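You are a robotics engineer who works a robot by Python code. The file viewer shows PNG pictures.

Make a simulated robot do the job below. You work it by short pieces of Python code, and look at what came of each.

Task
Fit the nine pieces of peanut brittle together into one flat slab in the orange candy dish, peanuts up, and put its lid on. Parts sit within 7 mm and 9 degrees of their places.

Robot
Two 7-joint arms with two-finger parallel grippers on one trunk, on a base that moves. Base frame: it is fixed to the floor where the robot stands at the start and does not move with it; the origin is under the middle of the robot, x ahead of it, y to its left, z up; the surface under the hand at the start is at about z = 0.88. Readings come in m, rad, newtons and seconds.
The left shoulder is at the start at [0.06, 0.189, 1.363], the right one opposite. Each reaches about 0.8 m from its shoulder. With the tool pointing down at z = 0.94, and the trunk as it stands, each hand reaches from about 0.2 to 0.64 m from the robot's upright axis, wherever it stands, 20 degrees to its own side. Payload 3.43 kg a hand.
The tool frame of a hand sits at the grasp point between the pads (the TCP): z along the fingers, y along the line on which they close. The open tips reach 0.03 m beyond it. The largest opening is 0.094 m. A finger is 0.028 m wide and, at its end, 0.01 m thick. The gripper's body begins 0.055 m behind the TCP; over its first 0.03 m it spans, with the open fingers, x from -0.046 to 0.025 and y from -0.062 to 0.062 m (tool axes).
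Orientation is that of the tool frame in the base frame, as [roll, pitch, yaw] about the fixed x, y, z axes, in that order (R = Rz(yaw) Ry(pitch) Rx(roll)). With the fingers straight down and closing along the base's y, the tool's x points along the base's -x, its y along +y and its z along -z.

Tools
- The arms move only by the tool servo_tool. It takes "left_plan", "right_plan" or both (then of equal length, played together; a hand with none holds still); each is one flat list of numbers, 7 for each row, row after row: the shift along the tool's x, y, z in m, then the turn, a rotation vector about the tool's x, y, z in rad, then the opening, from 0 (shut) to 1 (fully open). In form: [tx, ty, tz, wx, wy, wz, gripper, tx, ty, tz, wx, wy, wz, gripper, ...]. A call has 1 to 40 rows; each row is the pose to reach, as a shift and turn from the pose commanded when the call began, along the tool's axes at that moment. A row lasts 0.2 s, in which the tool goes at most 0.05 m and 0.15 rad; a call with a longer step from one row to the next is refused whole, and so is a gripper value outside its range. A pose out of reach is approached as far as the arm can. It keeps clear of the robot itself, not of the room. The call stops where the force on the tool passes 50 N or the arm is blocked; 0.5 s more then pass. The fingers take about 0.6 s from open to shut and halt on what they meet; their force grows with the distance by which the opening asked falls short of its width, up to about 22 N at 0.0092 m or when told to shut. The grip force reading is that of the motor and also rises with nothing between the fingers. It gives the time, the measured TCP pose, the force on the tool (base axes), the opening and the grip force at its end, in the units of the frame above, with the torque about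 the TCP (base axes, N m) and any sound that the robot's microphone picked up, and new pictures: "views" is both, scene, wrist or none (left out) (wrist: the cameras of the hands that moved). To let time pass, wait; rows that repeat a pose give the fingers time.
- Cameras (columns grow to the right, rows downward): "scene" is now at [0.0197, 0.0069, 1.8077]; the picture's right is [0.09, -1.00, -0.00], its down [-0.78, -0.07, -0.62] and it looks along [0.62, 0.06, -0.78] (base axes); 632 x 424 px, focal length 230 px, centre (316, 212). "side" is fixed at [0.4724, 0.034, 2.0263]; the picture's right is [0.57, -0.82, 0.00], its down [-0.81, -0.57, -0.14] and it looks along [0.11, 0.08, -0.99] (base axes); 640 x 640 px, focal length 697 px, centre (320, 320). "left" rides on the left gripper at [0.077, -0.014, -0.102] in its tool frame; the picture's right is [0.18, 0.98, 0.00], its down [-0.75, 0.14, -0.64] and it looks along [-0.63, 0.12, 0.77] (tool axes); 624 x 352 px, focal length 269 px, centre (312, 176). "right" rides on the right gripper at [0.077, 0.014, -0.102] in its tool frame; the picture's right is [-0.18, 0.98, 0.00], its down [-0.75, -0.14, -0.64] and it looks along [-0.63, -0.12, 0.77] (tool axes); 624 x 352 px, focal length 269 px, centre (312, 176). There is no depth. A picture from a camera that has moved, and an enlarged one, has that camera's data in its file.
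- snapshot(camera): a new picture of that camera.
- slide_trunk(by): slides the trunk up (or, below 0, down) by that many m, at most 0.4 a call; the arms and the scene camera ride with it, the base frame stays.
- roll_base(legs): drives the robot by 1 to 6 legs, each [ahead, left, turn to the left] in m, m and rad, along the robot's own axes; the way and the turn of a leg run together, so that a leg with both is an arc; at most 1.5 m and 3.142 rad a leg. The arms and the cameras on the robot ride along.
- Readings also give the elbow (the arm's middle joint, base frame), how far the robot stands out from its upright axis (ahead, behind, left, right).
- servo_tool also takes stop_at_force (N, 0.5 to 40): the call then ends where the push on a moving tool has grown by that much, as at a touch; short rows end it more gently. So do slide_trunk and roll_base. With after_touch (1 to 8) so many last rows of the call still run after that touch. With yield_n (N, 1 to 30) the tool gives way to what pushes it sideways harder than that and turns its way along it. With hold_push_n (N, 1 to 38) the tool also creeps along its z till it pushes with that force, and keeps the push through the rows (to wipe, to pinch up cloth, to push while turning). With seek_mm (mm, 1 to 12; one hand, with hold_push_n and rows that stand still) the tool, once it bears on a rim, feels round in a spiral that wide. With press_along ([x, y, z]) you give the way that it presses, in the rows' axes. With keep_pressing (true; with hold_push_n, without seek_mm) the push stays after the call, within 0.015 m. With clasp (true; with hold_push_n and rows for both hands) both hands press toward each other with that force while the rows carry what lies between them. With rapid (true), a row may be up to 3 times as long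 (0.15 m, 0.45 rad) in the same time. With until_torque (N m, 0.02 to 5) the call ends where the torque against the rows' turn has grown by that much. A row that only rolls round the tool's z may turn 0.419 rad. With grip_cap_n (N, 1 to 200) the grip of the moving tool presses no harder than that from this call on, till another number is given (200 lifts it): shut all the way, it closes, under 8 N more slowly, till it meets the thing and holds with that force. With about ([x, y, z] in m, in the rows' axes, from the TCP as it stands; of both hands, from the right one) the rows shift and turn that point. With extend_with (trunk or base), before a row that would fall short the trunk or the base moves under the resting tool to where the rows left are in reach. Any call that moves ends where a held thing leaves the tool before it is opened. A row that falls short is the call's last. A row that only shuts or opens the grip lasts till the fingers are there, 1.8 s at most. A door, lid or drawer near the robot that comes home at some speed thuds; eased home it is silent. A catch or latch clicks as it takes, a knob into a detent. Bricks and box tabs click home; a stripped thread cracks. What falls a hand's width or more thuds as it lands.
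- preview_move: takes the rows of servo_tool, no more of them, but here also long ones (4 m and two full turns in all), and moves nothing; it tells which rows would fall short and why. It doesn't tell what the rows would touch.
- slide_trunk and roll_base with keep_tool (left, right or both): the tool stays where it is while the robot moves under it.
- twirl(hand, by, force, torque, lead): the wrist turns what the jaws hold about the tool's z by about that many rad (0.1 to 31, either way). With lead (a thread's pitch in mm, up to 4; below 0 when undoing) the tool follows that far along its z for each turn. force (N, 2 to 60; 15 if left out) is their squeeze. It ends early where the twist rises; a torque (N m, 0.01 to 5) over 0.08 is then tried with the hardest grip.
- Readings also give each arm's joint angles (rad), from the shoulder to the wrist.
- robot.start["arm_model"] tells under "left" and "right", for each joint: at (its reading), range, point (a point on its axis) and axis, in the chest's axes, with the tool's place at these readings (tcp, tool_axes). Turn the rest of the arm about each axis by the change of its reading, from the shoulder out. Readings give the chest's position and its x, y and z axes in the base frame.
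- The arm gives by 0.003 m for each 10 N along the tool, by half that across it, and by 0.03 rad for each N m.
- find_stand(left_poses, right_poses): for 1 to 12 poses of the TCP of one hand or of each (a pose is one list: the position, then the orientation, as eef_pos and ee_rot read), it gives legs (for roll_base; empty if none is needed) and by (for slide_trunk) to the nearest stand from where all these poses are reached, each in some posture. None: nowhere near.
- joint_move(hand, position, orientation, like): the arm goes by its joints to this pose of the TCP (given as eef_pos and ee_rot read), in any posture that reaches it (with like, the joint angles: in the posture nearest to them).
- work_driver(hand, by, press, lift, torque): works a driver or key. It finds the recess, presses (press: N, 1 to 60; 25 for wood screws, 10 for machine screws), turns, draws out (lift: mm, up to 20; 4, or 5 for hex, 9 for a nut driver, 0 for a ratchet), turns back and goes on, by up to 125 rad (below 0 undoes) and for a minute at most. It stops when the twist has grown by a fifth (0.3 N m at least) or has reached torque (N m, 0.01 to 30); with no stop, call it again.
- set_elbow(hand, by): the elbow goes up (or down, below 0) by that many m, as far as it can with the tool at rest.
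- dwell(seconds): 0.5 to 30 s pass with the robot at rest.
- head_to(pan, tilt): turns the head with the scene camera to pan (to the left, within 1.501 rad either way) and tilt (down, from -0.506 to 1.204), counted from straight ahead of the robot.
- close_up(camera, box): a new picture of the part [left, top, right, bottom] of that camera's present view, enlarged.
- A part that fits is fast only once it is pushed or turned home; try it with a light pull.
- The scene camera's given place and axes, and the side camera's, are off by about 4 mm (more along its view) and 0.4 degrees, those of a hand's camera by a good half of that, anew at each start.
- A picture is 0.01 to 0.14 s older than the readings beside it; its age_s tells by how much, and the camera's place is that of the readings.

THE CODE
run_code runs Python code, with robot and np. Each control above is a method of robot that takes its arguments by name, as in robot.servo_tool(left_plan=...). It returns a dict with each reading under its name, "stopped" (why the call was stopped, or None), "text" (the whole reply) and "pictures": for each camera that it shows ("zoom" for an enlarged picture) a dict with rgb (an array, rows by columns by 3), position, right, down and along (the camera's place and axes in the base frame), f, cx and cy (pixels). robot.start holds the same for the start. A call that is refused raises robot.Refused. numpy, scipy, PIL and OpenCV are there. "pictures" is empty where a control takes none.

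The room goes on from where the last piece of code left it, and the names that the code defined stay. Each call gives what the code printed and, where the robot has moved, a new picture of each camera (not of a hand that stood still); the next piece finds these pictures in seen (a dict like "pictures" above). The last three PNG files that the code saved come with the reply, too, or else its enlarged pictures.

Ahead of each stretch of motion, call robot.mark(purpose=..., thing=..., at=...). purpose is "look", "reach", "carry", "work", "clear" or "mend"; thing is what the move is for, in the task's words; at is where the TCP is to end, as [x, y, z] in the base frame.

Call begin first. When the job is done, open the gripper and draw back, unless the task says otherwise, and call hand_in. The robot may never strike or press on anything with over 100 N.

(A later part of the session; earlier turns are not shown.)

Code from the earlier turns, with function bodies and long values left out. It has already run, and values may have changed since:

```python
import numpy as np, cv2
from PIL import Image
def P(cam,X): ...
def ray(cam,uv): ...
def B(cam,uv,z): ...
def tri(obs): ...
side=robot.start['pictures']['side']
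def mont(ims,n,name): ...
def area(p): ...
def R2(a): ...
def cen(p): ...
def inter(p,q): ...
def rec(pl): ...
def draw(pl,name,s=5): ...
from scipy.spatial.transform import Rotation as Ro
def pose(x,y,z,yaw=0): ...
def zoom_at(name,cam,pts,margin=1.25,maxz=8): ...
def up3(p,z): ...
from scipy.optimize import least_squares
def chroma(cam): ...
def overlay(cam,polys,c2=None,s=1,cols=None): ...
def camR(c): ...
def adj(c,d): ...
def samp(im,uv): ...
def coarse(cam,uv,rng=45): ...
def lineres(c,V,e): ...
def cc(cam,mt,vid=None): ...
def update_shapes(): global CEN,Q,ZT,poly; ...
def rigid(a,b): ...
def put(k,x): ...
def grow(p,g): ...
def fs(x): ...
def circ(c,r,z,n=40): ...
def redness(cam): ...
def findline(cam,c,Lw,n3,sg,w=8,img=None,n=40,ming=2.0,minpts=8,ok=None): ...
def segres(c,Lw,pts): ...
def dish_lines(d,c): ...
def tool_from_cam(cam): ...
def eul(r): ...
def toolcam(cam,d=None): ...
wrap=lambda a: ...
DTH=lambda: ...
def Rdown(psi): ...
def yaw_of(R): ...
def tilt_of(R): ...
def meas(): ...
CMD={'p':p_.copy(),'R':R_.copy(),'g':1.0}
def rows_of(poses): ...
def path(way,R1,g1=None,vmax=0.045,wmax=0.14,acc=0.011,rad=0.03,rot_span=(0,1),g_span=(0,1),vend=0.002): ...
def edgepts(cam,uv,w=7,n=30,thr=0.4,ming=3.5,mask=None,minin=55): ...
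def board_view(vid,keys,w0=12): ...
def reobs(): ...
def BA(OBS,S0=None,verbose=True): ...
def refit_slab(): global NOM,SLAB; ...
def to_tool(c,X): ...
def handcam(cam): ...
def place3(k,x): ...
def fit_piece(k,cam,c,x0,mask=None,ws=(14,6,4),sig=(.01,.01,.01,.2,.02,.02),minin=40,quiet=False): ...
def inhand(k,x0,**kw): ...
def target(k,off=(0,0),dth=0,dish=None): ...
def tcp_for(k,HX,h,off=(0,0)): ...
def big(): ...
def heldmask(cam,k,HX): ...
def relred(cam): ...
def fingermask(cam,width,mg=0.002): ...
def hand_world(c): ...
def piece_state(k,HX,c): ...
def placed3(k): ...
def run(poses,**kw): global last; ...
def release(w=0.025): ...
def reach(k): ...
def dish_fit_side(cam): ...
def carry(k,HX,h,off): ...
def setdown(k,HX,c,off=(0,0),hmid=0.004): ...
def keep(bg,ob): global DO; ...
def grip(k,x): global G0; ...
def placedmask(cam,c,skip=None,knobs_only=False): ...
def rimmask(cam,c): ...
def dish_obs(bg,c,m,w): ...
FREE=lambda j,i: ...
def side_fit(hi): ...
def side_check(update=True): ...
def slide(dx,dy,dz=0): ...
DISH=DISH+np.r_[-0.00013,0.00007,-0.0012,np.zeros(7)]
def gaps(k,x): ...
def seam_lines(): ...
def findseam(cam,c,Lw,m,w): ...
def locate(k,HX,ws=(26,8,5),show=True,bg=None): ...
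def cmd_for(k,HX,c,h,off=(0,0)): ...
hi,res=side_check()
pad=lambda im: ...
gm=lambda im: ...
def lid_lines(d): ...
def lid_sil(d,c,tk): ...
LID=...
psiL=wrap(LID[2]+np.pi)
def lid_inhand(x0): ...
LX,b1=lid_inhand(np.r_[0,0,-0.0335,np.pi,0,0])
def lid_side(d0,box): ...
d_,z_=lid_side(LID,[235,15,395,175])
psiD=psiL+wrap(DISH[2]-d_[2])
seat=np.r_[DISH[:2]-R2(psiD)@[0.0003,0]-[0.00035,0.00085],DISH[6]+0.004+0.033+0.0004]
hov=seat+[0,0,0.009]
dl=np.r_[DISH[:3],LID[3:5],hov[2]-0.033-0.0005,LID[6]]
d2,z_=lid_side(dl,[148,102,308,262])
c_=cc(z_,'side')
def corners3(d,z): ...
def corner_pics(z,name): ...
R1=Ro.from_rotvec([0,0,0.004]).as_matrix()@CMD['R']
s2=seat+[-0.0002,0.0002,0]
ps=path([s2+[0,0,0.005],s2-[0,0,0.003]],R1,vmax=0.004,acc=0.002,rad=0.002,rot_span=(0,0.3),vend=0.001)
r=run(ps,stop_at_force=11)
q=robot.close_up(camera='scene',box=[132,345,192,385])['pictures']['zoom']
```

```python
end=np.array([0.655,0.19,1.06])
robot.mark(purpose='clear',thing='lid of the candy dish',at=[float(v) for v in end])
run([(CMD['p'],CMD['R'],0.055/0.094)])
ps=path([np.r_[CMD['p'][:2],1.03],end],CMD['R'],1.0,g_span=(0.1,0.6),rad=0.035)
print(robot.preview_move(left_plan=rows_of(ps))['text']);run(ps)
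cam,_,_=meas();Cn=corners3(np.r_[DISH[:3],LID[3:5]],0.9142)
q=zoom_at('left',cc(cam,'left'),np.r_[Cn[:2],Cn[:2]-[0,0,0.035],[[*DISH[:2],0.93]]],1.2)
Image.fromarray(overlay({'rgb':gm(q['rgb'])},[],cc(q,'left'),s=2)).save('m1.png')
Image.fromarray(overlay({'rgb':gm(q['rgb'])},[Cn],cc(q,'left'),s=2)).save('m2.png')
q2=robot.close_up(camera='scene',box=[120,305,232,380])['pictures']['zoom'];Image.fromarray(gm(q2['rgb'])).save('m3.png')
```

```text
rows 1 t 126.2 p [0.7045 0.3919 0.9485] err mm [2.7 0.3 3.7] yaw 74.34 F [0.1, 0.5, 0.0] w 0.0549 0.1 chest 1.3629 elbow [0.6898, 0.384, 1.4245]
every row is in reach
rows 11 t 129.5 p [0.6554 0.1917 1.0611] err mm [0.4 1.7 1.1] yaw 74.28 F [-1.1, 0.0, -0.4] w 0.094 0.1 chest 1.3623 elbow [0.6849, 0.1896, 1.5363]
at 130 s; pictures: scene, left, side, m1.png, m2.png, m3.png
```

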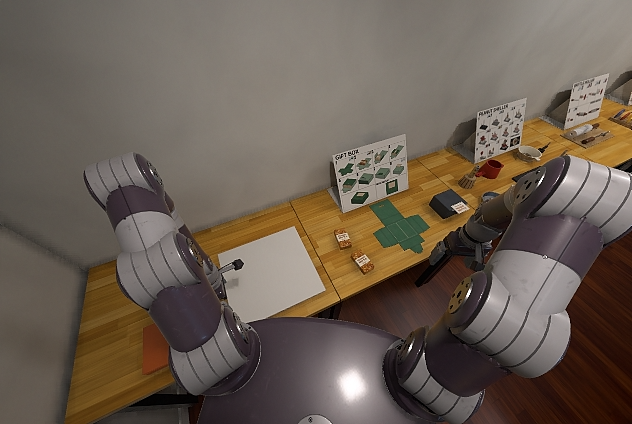

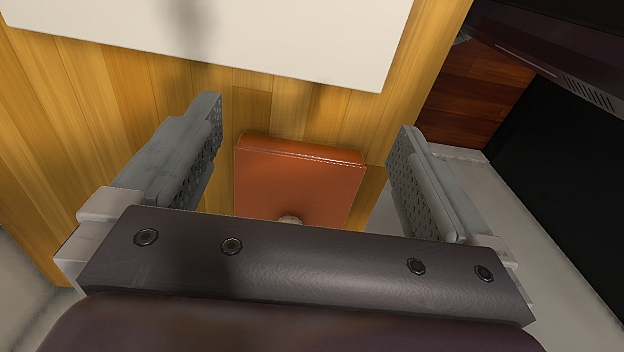

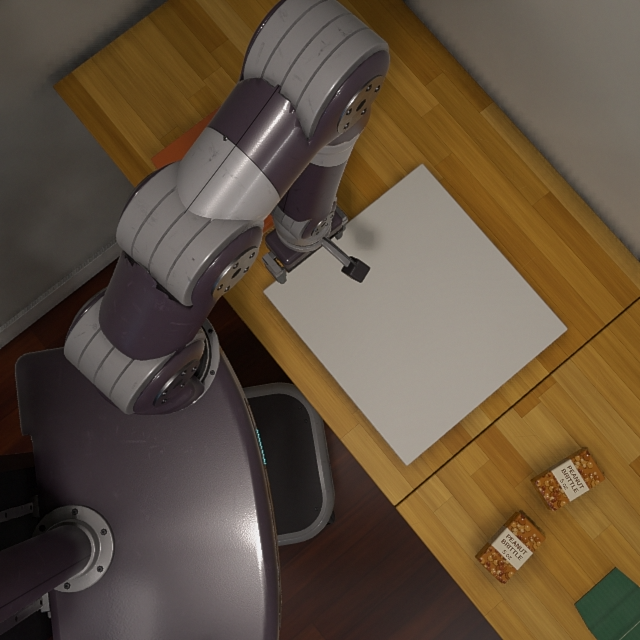

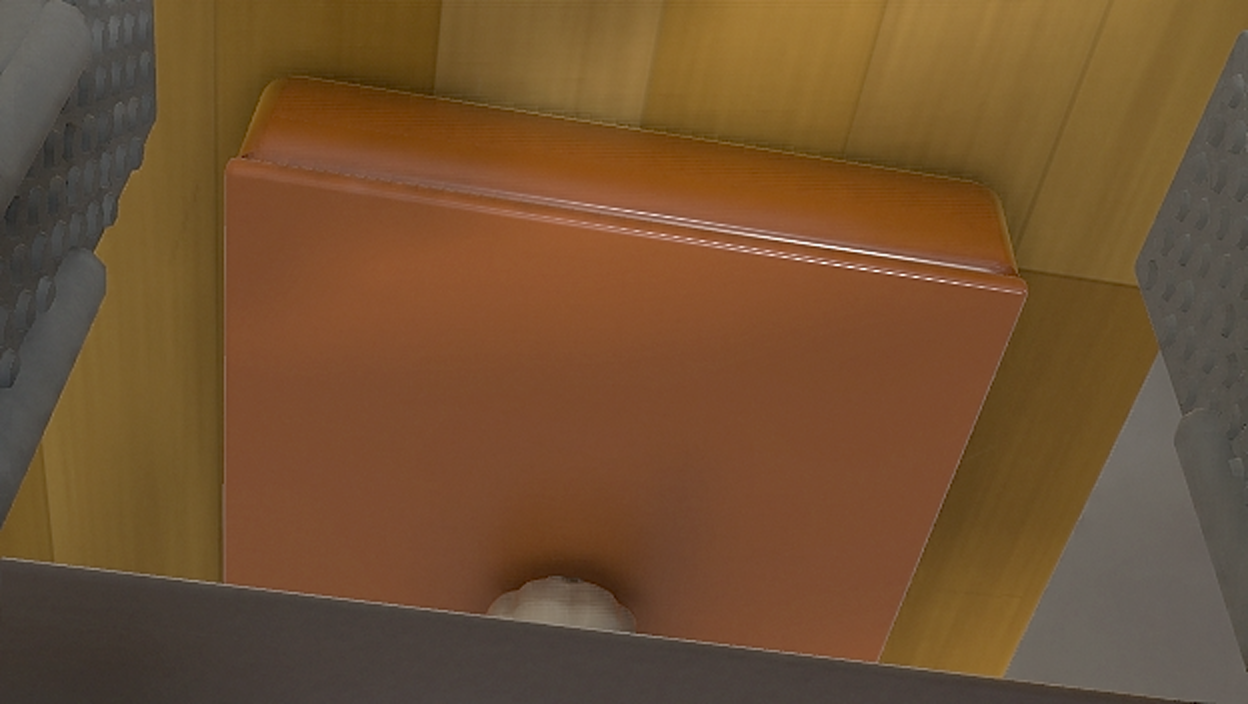

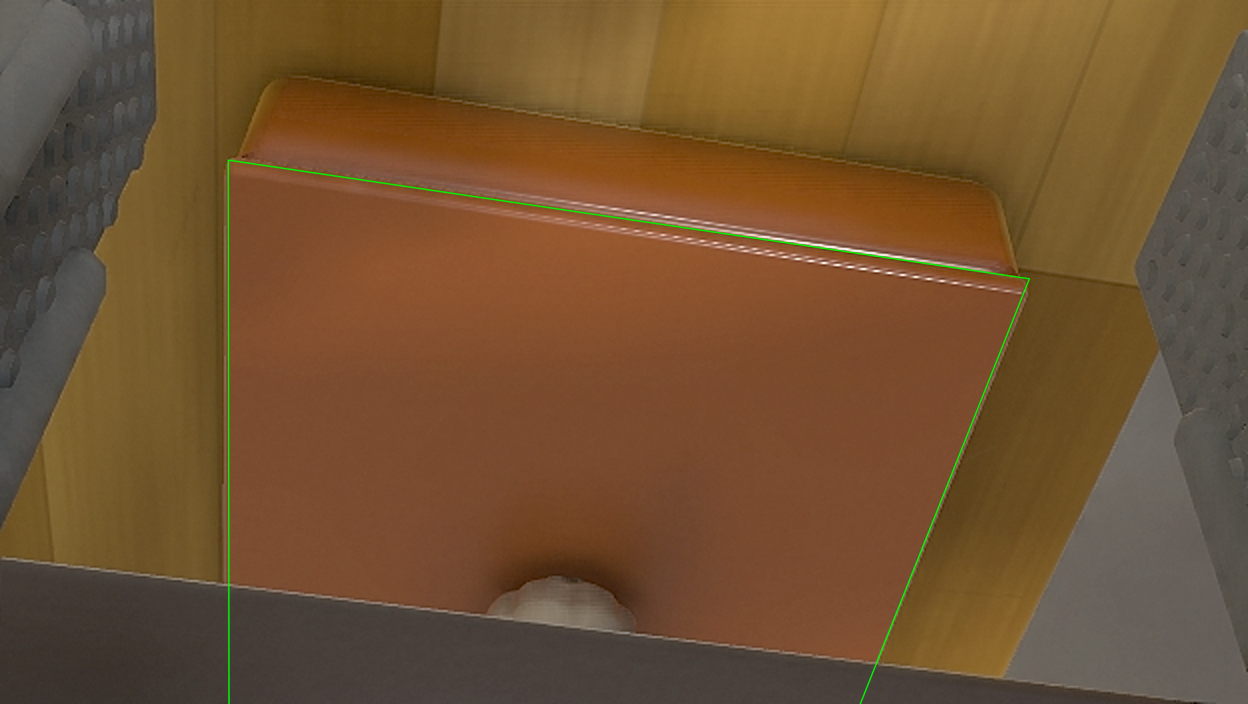

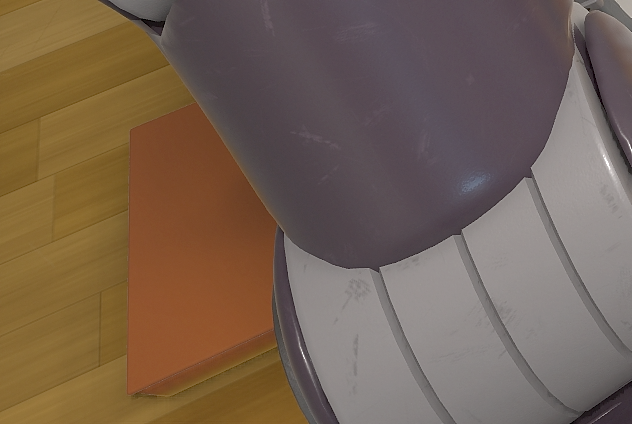

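```python
ims=[]
for X in Cn[:2]:
    u,v=P(cc(cam,'left'),X).astype(int);qq=robot.close_up(camera='left',box=[int(u-32),int(v-22),int(u+32),int(v+14)])['pictures']['zoom'];ims.append(cv2.resize(gm(qq['rgb']),None,fx=1.4,fy=1.4,interpolation=cv2.INTER_CUBIC))
mont(ims,2,'m1.png')
qs=robot.close_up(camera='side',box=[140,95,230,185])['pictures']['zoom']
LV=[(qs,cc(qs,'side'),(2,)),(q2,cc(q2,'scene'),(1,2)),(q,cc(q,'left'),(1,3))]
d=np.r_[DISH[:3],LID[3:5],0.9145]
for w in (6,4):
    LO=[(c_,s,findline(im,c_,L,n,-1,w,n=100,ming=1.5)) for im,c_,ss in LV for s,L,n in lid_lines(d) if s in ss];LO=[o for o in LO if o[2] is not None]
    f=lambda x:np.concatenate([segres(c_,lid_lines(np.r_[x[:3],LID[3:5],x[3]])[s][1],p) for c_,s,p in LO])*1000
    so=least_squares(f,d[[0,1,2,5]],x_scale=0.001);d[[0,1,2,5]]=so.x
print('lid minus dish mm/mrad',((d[:3]-DISH[:3])*1000).round(1),'top over rim',round((d[5]-DISH[6])*1000,1),so.fun.round(2))
print('table z',tri([(cc(hi,'side'),(572,1213)),(cc(cam,'left'),(351.5,90))]))
```

```text
lid minus dish mm/mrad [ 0.8  1.  -4.3] top over rim 4.5 [ 0.29  0.22  0.16 -0.01 -0.24 -0.29 -0.14  0.01  0.14 -0.14]
table z (array([0.6058, 0.3698, 0.6295]), [array([ 45.9, 128.8]), array([-8.8, 15. ])])
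at 130 s; pictures: m1.png
```

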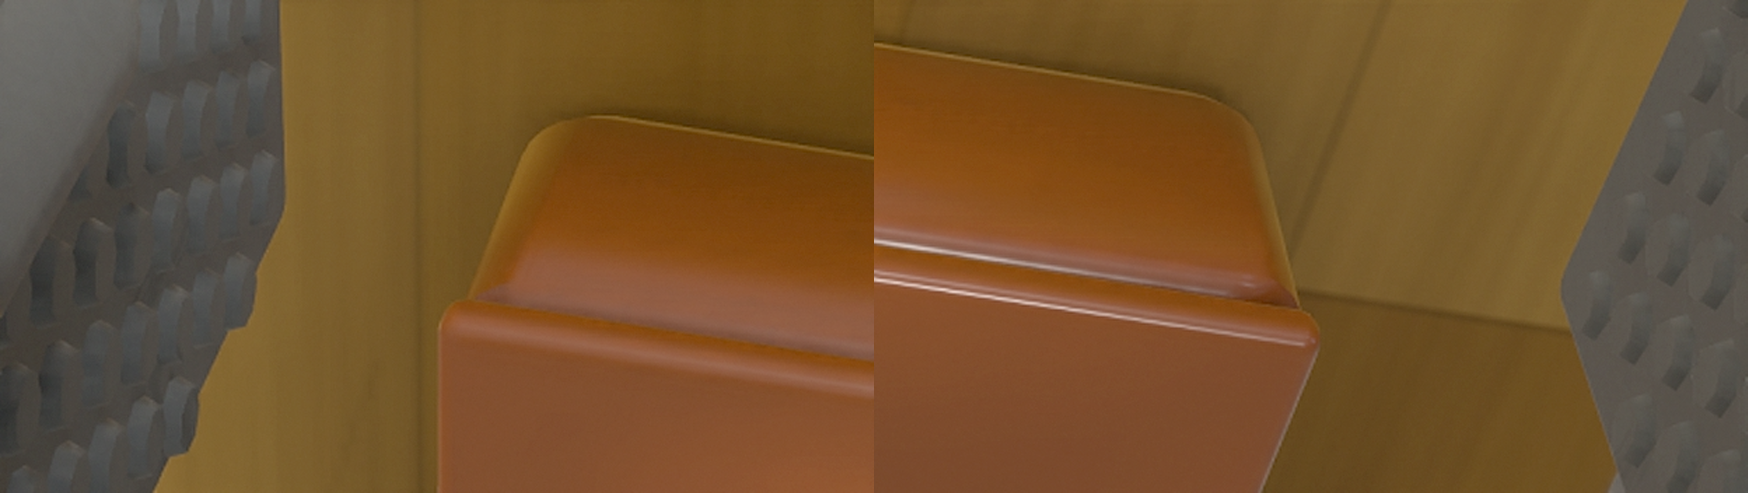

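Request:
hand_in()

```text
Handed in.
```

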